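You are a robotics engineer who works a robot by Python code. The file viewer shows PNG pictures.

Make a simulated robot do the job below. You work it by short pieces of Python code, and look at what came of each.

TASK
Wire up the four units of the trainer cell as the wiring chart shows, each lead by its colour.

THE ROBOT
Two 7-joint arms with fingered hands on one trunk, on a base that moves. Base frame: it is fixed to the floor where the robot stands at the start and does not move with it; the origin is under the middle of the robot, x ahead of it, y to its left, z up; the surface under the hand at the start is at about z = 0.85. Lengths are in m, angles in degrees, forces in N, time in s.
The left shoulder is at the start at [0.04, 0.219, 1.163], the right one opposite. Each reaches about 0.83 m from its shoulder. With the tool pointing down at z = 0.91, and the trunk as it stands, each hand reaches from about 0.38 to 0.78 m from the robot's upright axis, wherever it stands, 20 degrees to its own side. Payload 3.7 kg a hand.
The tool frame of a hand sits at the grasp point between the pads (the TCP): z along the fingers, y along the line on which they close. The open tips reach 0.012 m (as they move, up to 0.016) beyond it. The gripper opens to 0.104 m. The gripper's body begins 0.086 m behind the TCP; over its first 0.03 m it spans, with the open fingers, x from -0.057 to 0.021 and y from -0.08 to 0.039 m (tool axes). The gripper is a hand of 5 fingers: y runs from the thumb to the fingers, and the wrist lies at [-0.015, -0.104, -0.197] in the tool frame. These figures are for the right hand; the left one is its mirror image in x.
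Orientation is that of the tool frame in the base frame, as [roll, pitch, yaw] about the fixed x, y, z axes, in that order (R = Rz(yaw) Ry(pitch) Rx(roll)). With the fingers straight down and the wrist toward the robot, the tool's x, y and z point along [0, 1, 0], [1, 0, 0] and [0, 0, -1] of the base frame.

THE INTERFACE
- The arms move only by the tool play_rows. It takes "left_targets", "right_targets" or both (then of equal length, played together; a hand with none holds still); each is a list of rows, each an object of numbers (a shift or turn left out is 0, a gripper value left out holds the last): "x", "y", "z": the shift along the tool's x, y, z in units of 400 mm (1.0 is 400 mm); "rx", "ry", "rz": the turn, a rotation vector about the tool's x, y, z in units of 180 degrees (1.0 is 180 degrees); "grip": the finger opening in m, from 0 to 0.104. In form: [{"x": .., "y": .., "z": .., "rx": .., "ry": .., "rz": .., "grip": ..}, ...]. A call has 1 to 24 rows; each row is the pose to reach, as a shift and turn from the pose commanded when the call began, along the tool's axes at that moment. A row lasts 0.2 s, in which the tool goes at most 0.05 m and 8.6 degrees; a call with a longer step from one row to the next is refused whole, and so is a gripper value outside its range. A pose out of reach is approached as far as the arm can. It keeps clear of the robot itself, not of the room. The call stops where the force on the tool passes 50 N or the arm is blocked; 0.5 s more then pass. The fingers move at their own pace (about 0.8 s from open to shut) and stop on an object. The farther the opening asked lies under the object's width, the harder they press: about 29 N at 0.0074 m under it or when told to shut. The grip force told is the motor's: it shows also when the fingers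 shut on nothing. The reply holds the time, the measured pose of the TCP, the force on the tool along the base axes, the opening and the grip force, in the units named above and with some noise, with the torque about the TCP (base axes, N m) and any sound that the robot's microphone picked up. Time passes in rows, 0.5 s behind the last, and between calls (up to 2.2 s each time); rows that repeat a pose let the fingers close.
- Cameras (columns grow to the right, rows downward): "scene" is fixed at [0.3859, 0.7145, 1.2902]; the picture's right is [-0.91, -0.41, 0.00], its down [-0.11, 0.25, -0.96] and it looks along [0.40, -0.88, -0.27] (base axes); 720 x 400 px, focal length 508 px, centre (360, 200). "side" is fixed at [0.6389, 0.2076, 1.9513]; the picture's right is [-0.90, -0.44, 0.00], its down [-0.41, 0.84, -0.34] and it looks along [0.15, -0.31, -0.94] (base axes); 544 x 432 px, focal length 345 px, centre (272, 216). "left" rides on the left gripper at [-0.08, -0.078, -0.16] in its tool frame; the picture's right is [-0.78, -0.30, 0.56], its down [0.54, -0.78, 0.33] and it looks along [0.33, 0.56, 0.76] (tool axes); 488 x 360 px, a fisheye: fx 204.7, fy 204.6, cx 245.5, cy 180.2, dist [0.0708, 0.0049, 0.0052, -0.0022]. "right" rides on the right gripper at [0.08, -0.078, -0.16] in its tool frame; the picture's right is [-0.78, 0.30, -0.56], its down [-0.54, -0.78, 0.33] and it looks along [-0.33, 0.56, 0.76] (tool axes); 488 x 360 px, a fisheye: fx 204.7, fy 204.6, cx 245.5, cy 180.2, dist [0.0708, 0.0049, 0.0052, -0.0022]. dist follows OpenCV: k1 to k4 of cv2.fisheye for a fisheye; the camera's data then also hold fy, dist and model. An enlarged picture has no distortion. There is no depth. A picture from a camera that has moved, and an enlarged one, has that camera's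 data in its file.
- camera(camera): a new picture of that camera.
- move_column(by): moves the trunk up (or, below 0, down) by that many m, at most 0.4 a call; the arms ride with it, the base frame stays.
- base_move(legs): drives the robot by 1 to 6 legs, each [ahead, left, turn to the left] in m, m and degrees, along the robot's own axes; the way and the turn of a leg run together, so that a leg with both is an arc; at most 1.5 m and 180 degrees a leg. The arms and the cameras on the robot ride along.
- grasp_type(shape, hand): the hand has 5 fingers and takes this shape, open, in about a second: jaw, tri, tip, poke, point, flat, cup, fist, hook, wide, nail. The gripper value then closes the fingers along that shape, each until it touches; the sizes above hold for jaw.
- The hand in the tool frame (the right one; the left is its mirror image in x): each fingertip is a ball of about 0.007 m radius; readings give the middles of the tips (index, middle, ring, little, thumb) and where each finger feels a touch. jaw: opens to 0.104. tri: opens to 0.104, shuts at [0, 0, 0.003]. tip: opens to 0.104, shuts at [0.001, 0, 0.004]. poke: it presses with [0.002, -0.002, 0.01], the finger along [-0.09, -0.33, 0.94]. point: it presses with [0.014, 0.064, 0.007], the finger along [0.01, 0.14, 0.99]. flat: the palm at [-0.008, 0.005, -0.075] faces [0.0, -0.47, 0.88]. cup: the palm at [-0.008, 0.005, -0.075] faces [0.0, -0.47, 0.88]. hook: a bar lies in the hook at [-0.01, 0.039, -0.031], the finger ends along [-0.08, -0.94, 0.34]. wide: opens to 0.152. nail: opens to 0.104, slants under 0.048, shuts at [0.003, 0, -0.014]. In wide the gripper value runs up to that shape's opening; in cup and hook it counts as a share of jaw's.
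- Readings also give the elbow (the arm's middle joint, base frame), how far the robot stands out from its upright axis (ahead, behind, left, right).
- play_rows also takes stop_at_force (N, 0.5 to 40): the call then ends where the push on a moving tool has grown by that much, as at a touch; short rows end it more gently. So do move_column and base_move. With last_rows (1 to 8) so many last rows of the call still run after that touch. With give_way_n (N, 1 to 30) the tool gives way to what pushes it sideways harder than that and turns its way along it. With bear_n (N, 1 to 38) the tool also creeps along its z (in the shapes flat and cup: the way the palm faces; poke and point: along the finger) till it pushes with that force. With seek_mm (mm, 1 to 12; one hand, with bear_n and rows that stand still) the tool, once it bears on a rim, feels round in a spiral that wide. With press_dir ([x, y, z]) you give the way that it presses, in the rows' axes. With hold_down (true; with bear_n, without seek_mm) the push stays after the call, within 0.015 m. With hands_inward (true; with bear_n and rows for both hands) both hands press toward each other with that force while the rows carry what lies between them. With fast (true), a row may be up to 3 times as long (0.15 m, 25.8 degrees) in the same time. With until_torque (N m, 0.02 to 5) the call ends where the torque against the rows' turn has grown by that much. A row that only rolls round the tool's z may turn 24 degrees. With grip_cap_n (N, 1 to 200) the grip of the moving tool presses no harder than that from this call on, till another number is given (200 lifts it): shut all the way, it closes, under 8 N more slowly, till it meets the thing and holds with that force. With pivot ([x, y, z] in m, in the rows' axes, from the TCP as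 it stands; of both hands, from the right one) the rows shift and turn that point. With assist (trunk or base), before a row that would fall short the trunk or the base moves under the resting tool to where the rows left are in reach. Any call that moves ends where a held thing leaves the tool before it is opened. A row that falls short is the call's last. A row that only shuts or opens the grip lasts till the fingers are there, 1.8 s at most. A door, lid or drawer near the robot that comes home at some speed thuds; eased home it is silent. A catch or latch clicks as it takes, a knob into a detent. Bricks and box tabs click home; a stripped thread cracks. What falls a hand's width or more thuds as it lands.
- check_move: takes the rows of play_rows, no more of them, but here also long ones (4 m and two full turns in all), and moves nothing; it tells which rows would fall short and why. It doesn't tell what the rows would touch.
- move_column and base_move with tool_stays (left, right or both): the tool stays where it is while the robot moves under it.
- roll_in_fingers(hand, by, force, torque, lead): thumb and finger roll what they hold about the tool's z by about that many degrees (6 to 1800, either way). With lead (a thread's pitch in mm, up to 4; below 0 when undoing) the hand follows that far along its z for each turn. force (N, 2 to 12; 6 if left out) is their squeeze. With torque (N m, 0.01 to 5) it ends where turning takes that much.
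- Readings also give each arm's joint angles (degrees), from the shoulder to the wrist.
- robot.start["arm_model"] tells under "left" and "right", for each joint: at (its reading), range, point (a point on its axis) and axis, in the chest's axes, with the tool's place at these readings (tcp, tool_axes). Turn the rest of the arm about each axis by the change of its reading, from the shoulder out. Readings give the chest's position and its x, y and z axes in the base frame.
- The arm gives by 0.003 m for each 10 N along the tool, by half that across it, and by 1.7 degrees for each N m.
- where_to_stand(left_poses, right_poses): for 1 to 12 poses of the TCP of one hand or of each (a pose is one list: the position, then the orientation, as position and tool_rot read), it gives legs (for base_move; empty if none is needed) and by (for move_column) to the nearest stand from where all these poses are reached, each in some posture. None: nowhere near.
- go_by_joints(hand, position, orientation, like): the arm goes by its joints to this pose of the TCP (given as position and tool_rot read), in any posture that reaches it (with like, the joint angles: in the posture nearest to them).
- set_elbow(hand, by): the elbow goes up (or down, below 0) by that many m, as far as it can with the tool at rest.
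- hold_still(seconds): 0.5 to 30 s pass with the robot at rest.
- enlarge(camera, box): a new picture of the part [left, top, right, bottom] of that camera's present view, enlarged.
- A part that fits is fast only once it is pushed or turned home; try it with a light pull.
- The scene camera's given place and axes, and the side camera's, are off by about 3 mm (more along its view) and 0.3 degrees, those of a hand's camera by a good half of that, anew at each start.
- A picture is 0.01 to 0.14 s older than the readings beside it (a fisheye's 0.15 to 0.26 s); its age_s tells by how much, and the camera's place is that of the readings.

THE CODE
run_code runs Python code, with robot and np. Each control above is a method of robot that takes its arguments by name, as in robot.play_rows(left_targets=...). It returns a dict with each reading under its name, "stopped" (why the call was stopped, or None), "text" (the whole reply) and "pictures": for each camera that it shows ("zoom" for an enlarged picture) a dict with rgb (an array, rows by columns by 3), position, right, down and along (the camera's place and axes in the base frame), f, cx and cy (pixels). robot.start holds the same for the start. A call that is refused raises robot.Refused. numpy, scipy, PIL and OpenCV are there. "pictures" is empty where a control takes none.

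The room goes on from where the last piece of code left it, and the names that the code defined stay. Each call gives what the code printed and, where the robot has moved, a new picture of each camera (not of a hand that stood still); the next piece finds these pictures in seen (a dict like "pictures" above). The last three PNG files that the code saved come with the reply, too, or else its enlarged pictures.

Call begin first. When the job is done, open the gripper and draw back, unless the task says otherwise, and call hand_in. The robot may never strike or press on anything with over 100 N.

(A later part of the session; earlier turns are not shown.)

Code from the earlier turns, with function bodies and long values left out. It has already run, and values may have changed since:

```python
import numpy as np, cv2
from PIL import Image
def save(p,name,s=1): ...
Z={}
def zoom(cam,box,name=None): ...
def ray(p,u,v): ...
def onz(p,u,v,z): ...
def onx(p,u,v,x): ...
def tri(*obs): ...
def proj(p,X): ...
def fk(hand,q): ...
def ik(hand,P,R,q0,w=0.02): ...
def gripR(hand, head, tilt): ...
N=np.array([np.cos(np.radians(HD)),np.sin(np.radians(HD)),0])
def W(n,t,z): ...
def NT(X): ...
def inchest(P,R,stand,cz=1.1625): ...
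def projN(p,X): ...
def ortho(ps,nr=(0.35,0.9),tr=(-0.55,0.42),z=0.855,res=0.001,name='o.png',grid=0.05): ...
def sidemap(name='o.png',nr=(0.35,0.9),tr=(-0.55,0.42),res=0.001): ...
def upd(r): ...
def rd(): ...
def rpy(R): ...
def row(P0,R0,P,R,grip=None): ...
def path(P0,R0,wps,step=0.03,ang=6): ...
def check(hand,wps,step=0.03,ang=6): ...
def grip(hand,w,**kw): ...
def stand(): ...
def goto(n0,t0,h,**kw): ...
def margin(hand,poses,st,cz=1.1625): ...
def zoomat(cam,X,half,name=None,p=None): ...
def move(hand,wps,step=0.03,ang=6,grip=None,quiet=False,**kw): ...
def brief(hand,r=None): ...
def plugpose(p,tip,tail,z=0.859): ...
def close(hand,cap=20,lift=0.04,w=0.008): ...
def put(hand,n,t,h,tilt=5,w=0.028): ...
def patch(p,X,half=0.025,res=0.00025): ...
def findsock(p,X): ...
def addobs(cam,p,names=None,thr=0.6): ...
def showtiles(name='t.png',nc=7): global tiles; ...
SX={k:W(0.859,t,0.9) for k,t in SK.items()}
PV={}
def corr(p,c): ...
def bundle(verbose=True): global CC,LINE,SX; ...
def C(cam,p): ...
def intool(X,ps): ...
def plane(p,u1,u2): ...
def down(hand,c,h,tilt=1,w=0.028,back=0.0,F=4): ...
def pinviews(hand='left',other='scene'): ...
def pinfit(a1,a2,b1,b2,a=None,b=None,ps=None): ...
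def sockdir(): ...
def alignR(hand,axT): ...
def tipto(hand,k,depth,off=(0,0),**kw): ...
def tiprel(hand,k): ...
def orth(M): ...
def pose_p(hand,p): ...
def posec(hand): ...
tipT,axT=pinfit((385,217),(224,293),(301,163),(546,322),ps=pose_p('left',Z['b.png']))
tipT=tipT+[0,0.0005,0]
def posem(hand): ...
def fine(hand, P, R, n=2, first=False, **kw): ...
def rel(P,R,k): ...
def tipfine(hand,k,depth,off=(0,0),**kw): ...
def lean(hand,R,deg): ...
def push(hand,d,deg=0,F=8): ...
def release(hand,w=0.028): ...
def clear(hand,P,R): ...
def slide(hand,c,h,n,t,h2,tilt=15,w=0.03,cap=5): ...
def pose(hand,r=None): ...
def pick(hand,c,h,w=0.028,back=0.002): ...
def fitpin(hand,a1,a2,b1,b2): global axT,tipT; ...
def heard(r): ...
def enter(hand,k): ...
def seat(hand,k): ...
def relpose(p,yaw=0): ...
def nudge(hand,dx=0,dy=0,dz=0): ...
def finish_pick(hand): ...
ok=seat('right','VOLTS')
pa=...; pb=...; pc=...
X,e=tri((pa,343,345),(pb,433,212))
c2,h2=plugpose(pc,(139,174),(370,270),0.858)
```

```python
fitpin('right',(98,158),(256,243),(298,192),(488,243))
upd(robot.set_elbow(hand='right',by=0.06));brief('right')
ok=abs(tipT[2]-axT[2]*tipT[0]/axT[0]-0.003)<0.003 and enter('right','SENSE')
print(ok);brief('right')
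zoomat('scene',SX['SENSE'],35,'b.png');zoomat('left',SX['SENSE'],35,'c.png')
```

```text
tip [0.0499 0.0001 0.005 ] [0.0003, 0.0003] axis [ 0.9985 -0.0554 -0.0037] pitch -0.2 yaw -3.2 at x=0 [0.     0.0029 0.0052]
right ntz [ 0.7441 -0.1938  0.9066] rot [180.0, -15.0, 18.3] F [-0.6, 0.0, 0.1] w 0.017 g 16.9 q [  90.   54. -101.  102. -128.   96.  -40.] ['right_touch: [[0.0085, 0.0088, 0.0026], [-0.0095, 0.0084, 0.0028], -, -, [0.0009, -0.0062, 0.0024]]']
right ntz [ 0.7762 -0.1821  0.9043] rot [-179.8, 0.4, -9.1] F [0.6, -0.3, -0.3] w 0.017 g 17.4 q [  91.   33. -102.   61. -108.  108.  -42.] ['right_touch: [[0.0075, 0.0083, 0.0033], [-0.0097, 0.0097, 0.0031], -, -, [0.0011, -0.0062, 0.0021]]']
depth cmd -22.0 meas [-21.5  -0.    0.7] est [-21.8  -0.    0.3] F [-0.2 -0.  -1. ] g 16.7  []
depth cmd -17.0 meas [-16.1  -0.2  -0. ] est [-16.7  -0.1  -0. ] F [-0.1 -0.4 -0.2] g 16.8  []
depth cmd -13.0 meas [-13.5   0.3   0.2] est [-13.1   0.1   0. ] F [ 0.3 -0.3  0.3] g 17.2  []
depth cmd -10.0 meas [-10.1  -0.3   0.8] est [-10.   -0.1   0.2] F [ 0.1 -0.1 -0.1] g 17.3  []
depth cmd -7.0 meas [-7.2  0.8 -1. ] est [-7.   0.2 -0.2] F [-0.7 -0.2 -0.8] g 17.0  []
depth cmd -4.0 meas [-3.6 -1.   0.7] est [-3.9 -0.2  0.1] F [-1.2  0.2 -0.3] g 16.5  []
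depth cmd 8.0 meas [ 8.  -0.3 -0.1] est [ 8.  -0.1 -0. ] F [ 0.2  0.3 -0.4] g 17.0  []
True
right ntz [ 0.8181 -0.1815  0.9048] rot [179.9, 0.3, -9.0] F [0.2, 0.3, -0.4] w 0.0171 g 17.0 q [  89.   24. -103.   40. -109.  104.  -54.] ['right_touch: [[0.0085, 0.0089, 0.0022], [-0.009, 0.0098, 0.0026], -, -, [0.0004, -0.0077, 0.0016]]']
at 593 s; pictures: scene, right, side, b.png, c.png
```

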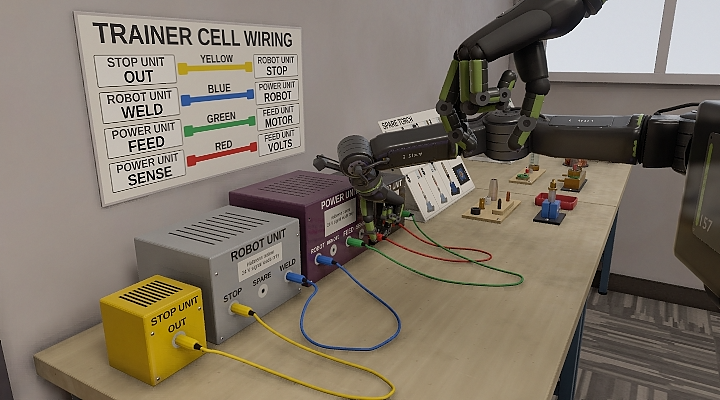

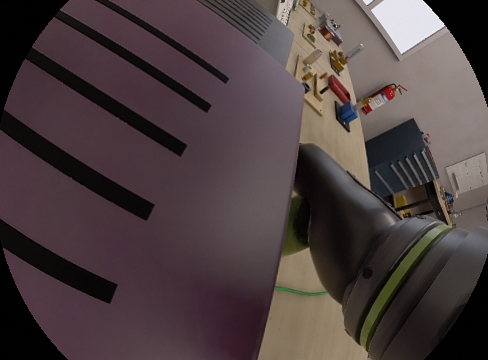

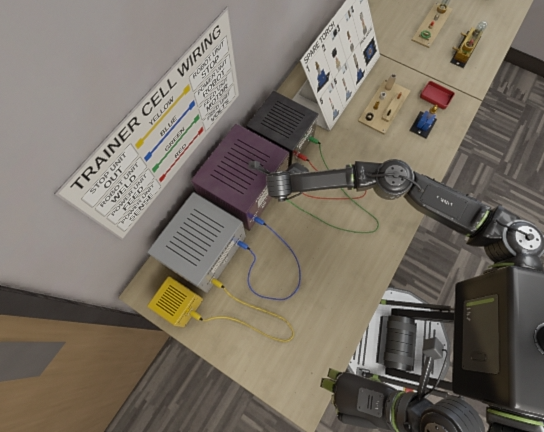

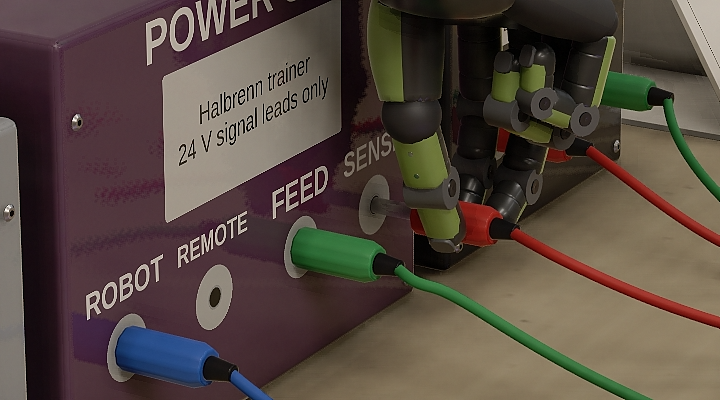

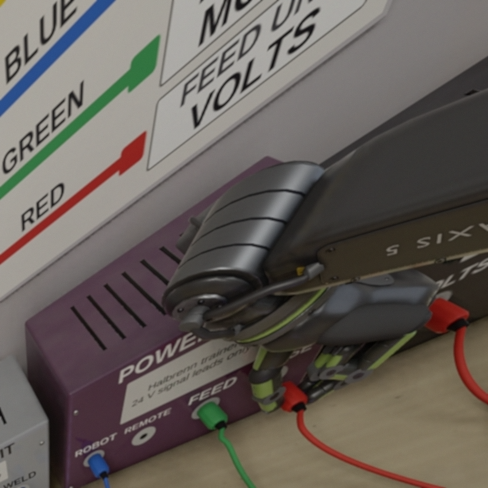

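```python
ok=seat('right','SENSE');print(ok)
if ok:
    release('right',w=0.026)
    move('right',[(W(0.72,-0.19,0.98),gripR('right',20,8))],step=0.02);rd()
    pa=C('right',zoomat('right',SX['SENSE']-0.015*N,45,'a.png'));pb=C('scene',zoomat('scene',SX['SENSE']-0.015*N,35,'b.png'))
```

```text
depth cmd 13.0 meas [10.8 -0.3 -0.5] est [12.6 -0.1 -0.1] F [-4.  -1.4  0. ] g 16.5  []
depth cmd 17.0 meas [15.9 -0.2 -0.3] est [16.8 -0.  -0.1] F [-5.6 -2.3 -0.6] g 16.6  []
depth cmd 20.0 meas [19.3 -1.1 -1. ] est [19.9 -0.2 -0.2] F [-8.2 -1.3 -0.8] g 17.1  []
TCP to panel 30.7 F [-7.3 -2.2  0.4] M [0.01 0.05 0.01] g 16.4 [[9.7, 13.8, 3.4], [-9.4, 13.8, 2.5], [0.5, -11.3, 0.7]]  []
TCP to panel 29.1 F [-10.   -2.2  -0.2] M [-0.02  0.05  0.03] g 17.4 [[9.7, 13.8, 3.4], [-9.0, 14.6, 2.1], [-0.8, -10.8, 1.4]]  []
TCP to panel 27.0 F [-14.6  -1.6  -0.5] M [-0.03  0.05  0.04] g 17.2 [[8.0, 14.0, 2.2], [-9.0, 14.6, 2.1], [-0.8, -10.8, 1.4]]  []
TCP to panel 23.6 F [-11.6  -2.6  -0.1] M [-0.    0.04  0.04] g 16.4 [[8.0, 14.0, 2.2], [-9.0, 14.6, 2.1], [-0.3, -10.5, 1.2]]  []
TCP to panel 21.9 F [-10.8  -1.9  -0.2] M [-0.01  0.09  0.02] g 16.9 [[8.0, 14.0, 2.2], [-9.0, 14.6, 2.1], [-0.3, -10.5, 1.2]]  []
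TCP to panel 20.8 F [-11.8  -2.5  -1.1] M [0.02 0.04 0.02] g 16.8 [[8.0, 14.0, 2.2], [-9.0, 14.6, 2.1], [-0.3, -10.5, 1.2]]  []
TCP to panel 19.0 F [-12.5  -2.6  -1.1] M [0.03 0.04 0.04] g 17.0 [[8.0, 14.0, 2.2], [-9.2, 13.9, 3.2], [-0.3, -10.5, 1.2]]  []
TCP to panel 17.5 F [-12.2  -2.5  -1. ] M [-0.02  0.03  0.03] g 16.0 [[8.0, 14.0, 2.2], [-9.2, 13.9, 3.2], [0.1, -10.7, 2.0]]  ['heard: snap']
TCP to panel 15.8 F [-12.7  -2.7  -0.9] M [-0.01  0.02 -0.01] g 16.7 [[8.0, 14.0, 2.2], [-9.2, 13.9, 3.2], [0.1, -10.7, 2.0]]  []
TCP to panel 15.3 F [-14.   -3.8  -0.5] M [-0.04 -0.03  0.02] g 17.1 [[7.2, 13.7, 2.8], [-9.2, 13.9, 3.2], [0.1, -10.7, 2.0]]  []
right ntz [ 0.8454 -0.182   0.9048] rot [179.7, -5.4, -9.3] F [-14.3, -2.3, -0.5] w 0.0154 g 17.1 q [  88.   20. -104.   32. -112.   98.  -54.] ['right_touch: [[0.0074, 0.0092, 0.0038], [-0.0094, 0.0098, 0.0033], -, -, [0.0005, -0.0057, 0.0011]]']
True
TCP to panel 15.5 F [-9.4 -3.   0.5] M [0.02 0.04 0.03] g 16.9 [[7.5, 14.4, 2.3], [-9.2, 13.9, 3.2], [1.0, -11.1, 2.0]]  []
right ntz [ 0.8439 -0.1818  0.9041] rot [179.5, -5.1, -9.2] F [-0.7, -0.8, -0.7] w 0.0263 g 0.1 q [  89.   22. -104.   36. -112.   99.  -53.] []
right ntz [ 0.7203 -0.189   0.9797] rot [-179.9, -8.1, 20.2] F [0.3, -1.0, -0.4] w 0.0274 g 0.0 q [ 103.   54. -103.  104. -116.  105.  -48.] []
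at 613 s; pictures: scene, right, side, a.png, b.png
```

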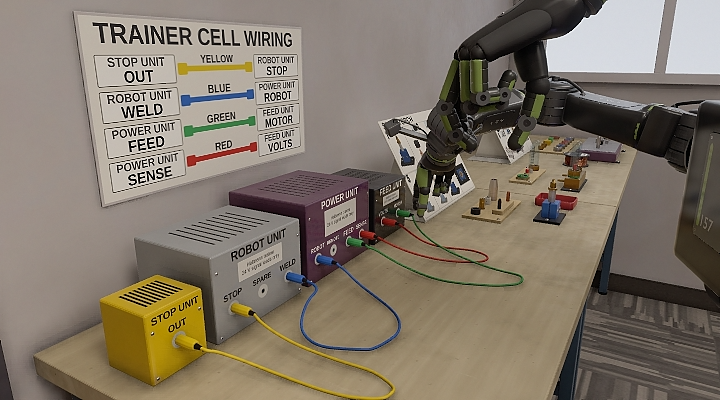

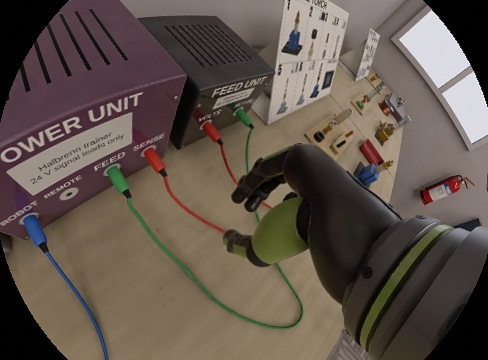

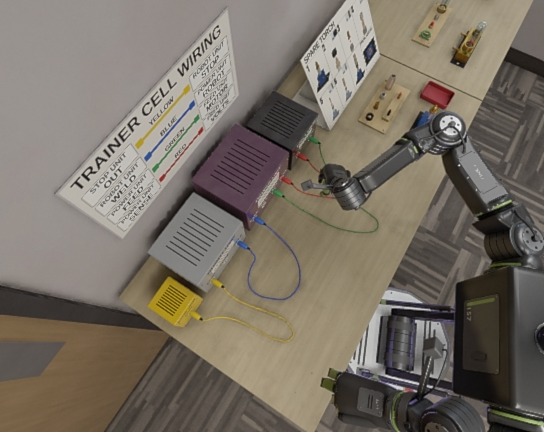

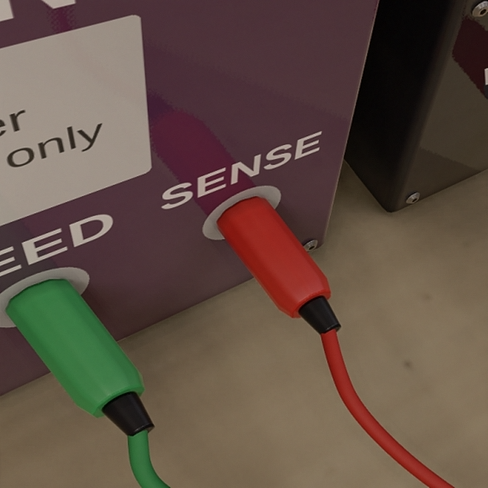

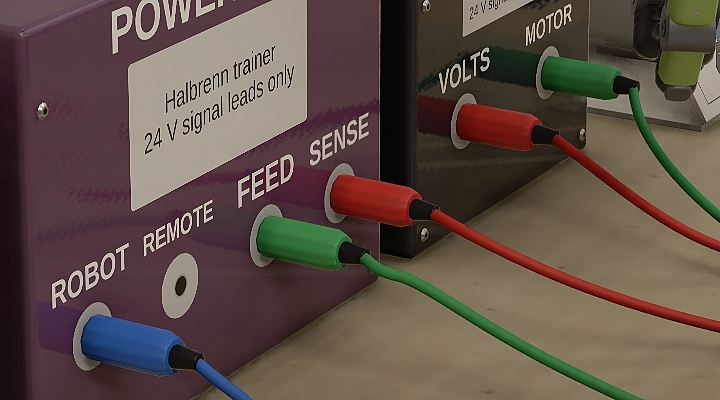

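```python
X,e=tri((pa,329,330),(pb,434,213));print('SENSE tail',(X-SX['SENSE'])@sockdir(),NT(X),e)
X,e=tri((pa,139,430),(pb,364,258));print('FEED tail',(X-SX['FEED'])@sockdir(),NT(X),e)
wp=[(W(0.66,-0.2,1.06),gripR('right',60,3)),relpose([0.44,-0.26,1.14])]
check('right',wp);move('right',wp)
goto(-0.08,-0.12,6)
upd(robot.play_rows(left_targets=[{'grip':0.1}]*2,right_targets=[{'grip':0.1}]*2,grip_cap_n=200))
upd(robot.hold_still(seconds=8));brief('left');brief('right')
a=zoom('scene',[150,240,330,370]);b=zoom('scene',[285,175,445,300])
Image.fromarray(np.vstack([a['rgb'],b['rgb']]).astype(np.uint8)).save('a.png')
sidemap('o.png',tr=(-0.6,0.42))
now=robot.camera(camera='side')['pictures']['side']['rgb'].astype(float);old=robot.start['pictures']['side']['rgb'].astype(float)
now2=robot.camera(camera='scene')['pictures']['scene']['rgb'].astype(float);old2=robot.start['pictures']['scene']['rgb'].astype(float)
d1=np.clip(np.abs(now-old)*3,0,255);d2=np.clip(np.abs(now2-old2)*3,0,255)
Image.fromarray(np.hstack([d1[:400],d2]).astype(np.uint8)).save('d.png')
```

```text
SENSE tail -0.041753550944059956 [ 0.8188 -0.1846  0.8992] [0.0004, 0.0004]
FEED tail -0.04132172409908869 [ 0.819  -0.1304  0.8984] [0.0005, 0.0005]
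every row is in reach
right fingertips at the last pose, as now bent (base frame): [[0.631, -0.18, 1.136], [0.635, -0.196, 1.136], [0.612, -0.218, 1.196], [0.613, -0.23, 1.201], [0.593, -0.197, 1.137]]
right ntz [ 0.6305 -0.1253  1.1403] rot [180.0, -0.2, 103.5] F [-0.1, 0.8, -0.6] w 0.0274 g 0.0 q [ 121.   65.  -88.  118.  -94.   88. -127.] []
stand [-0.0819 -0.1203  5.85  ] None
left ntz [0.3006 0.0792 1.2109] rot [-179.8, 0.0, 89.7] F [-0.2, -0.9, -0.9] w 0.0967 g 0.0 q [136.  47. -92. 115.  98. -92.  68.] []
right ntz [ 0.3832 -0.3359  1.1398] rot [180.0, -0.1, 89.2] F [-0.5, -0.9, -0.1] w 0.098 g 0.1 q [ 121.   65.  -88.  118.  -94.   88. -127.] []
at 629 s; pictures: scene, right, left, side, a.png, o.png, d.png
```

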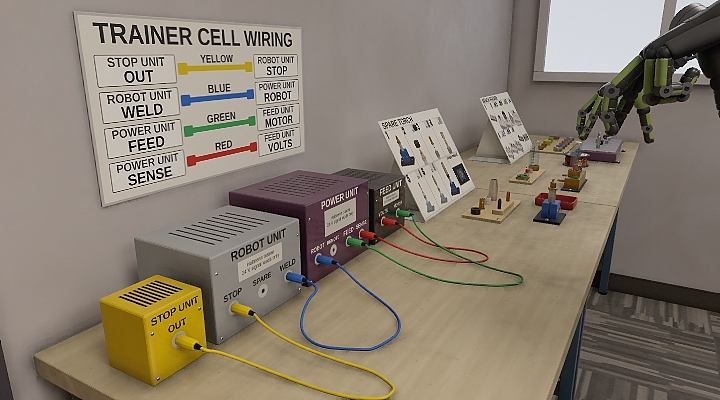

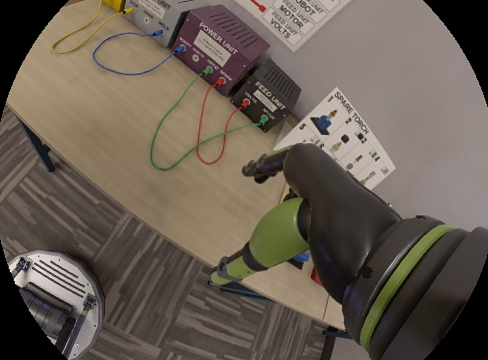

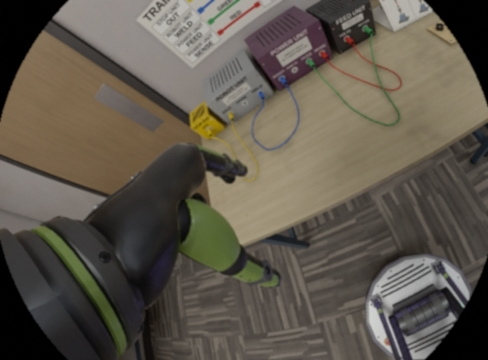

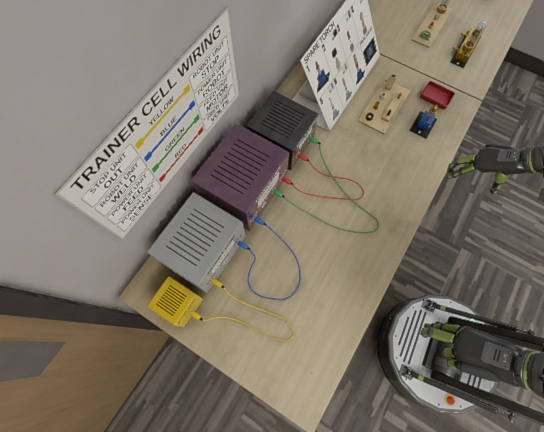

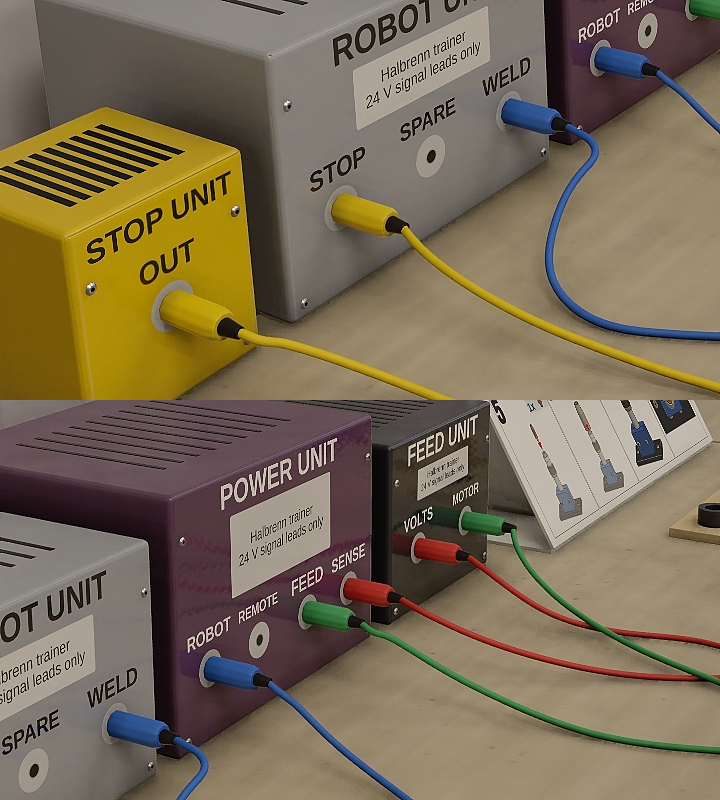

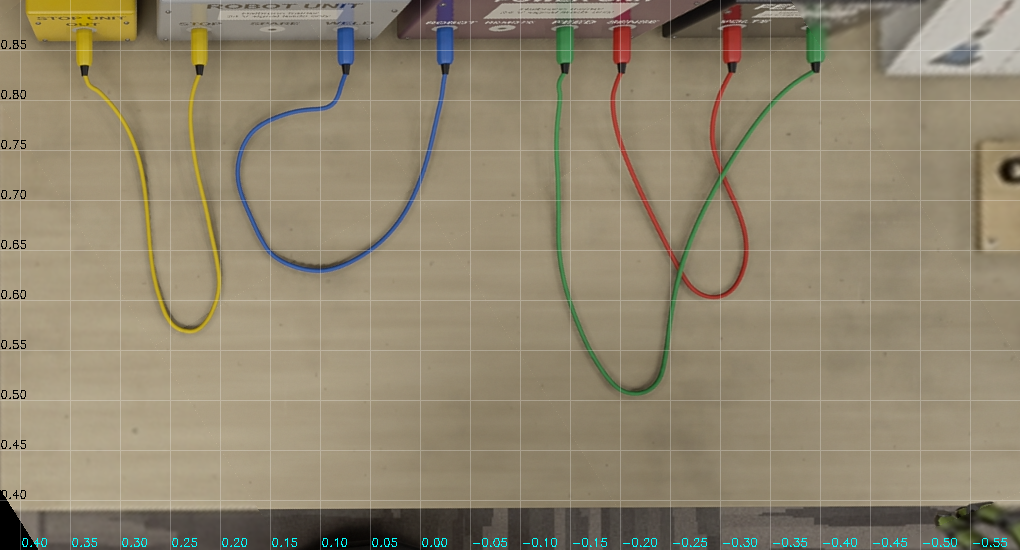

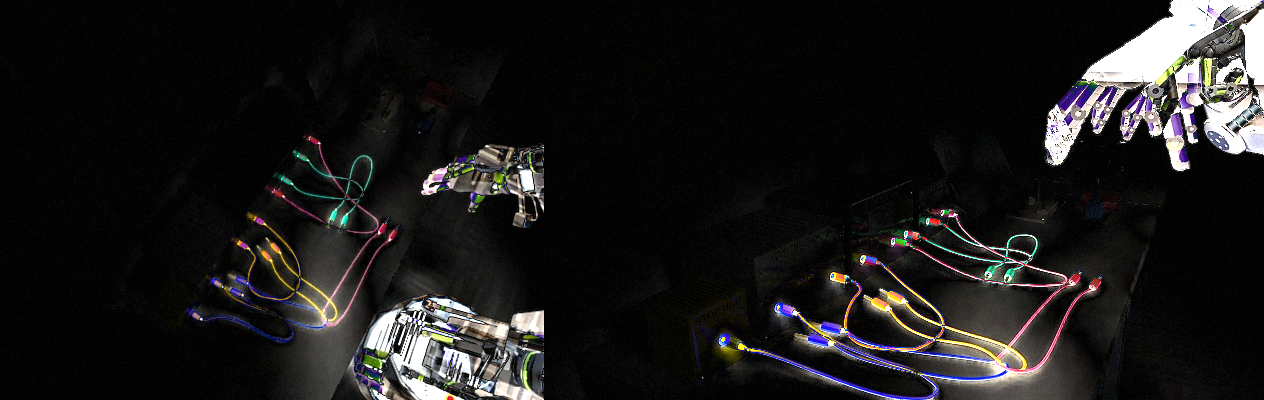

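Request:
hand_in()

```text
Handed in.
```

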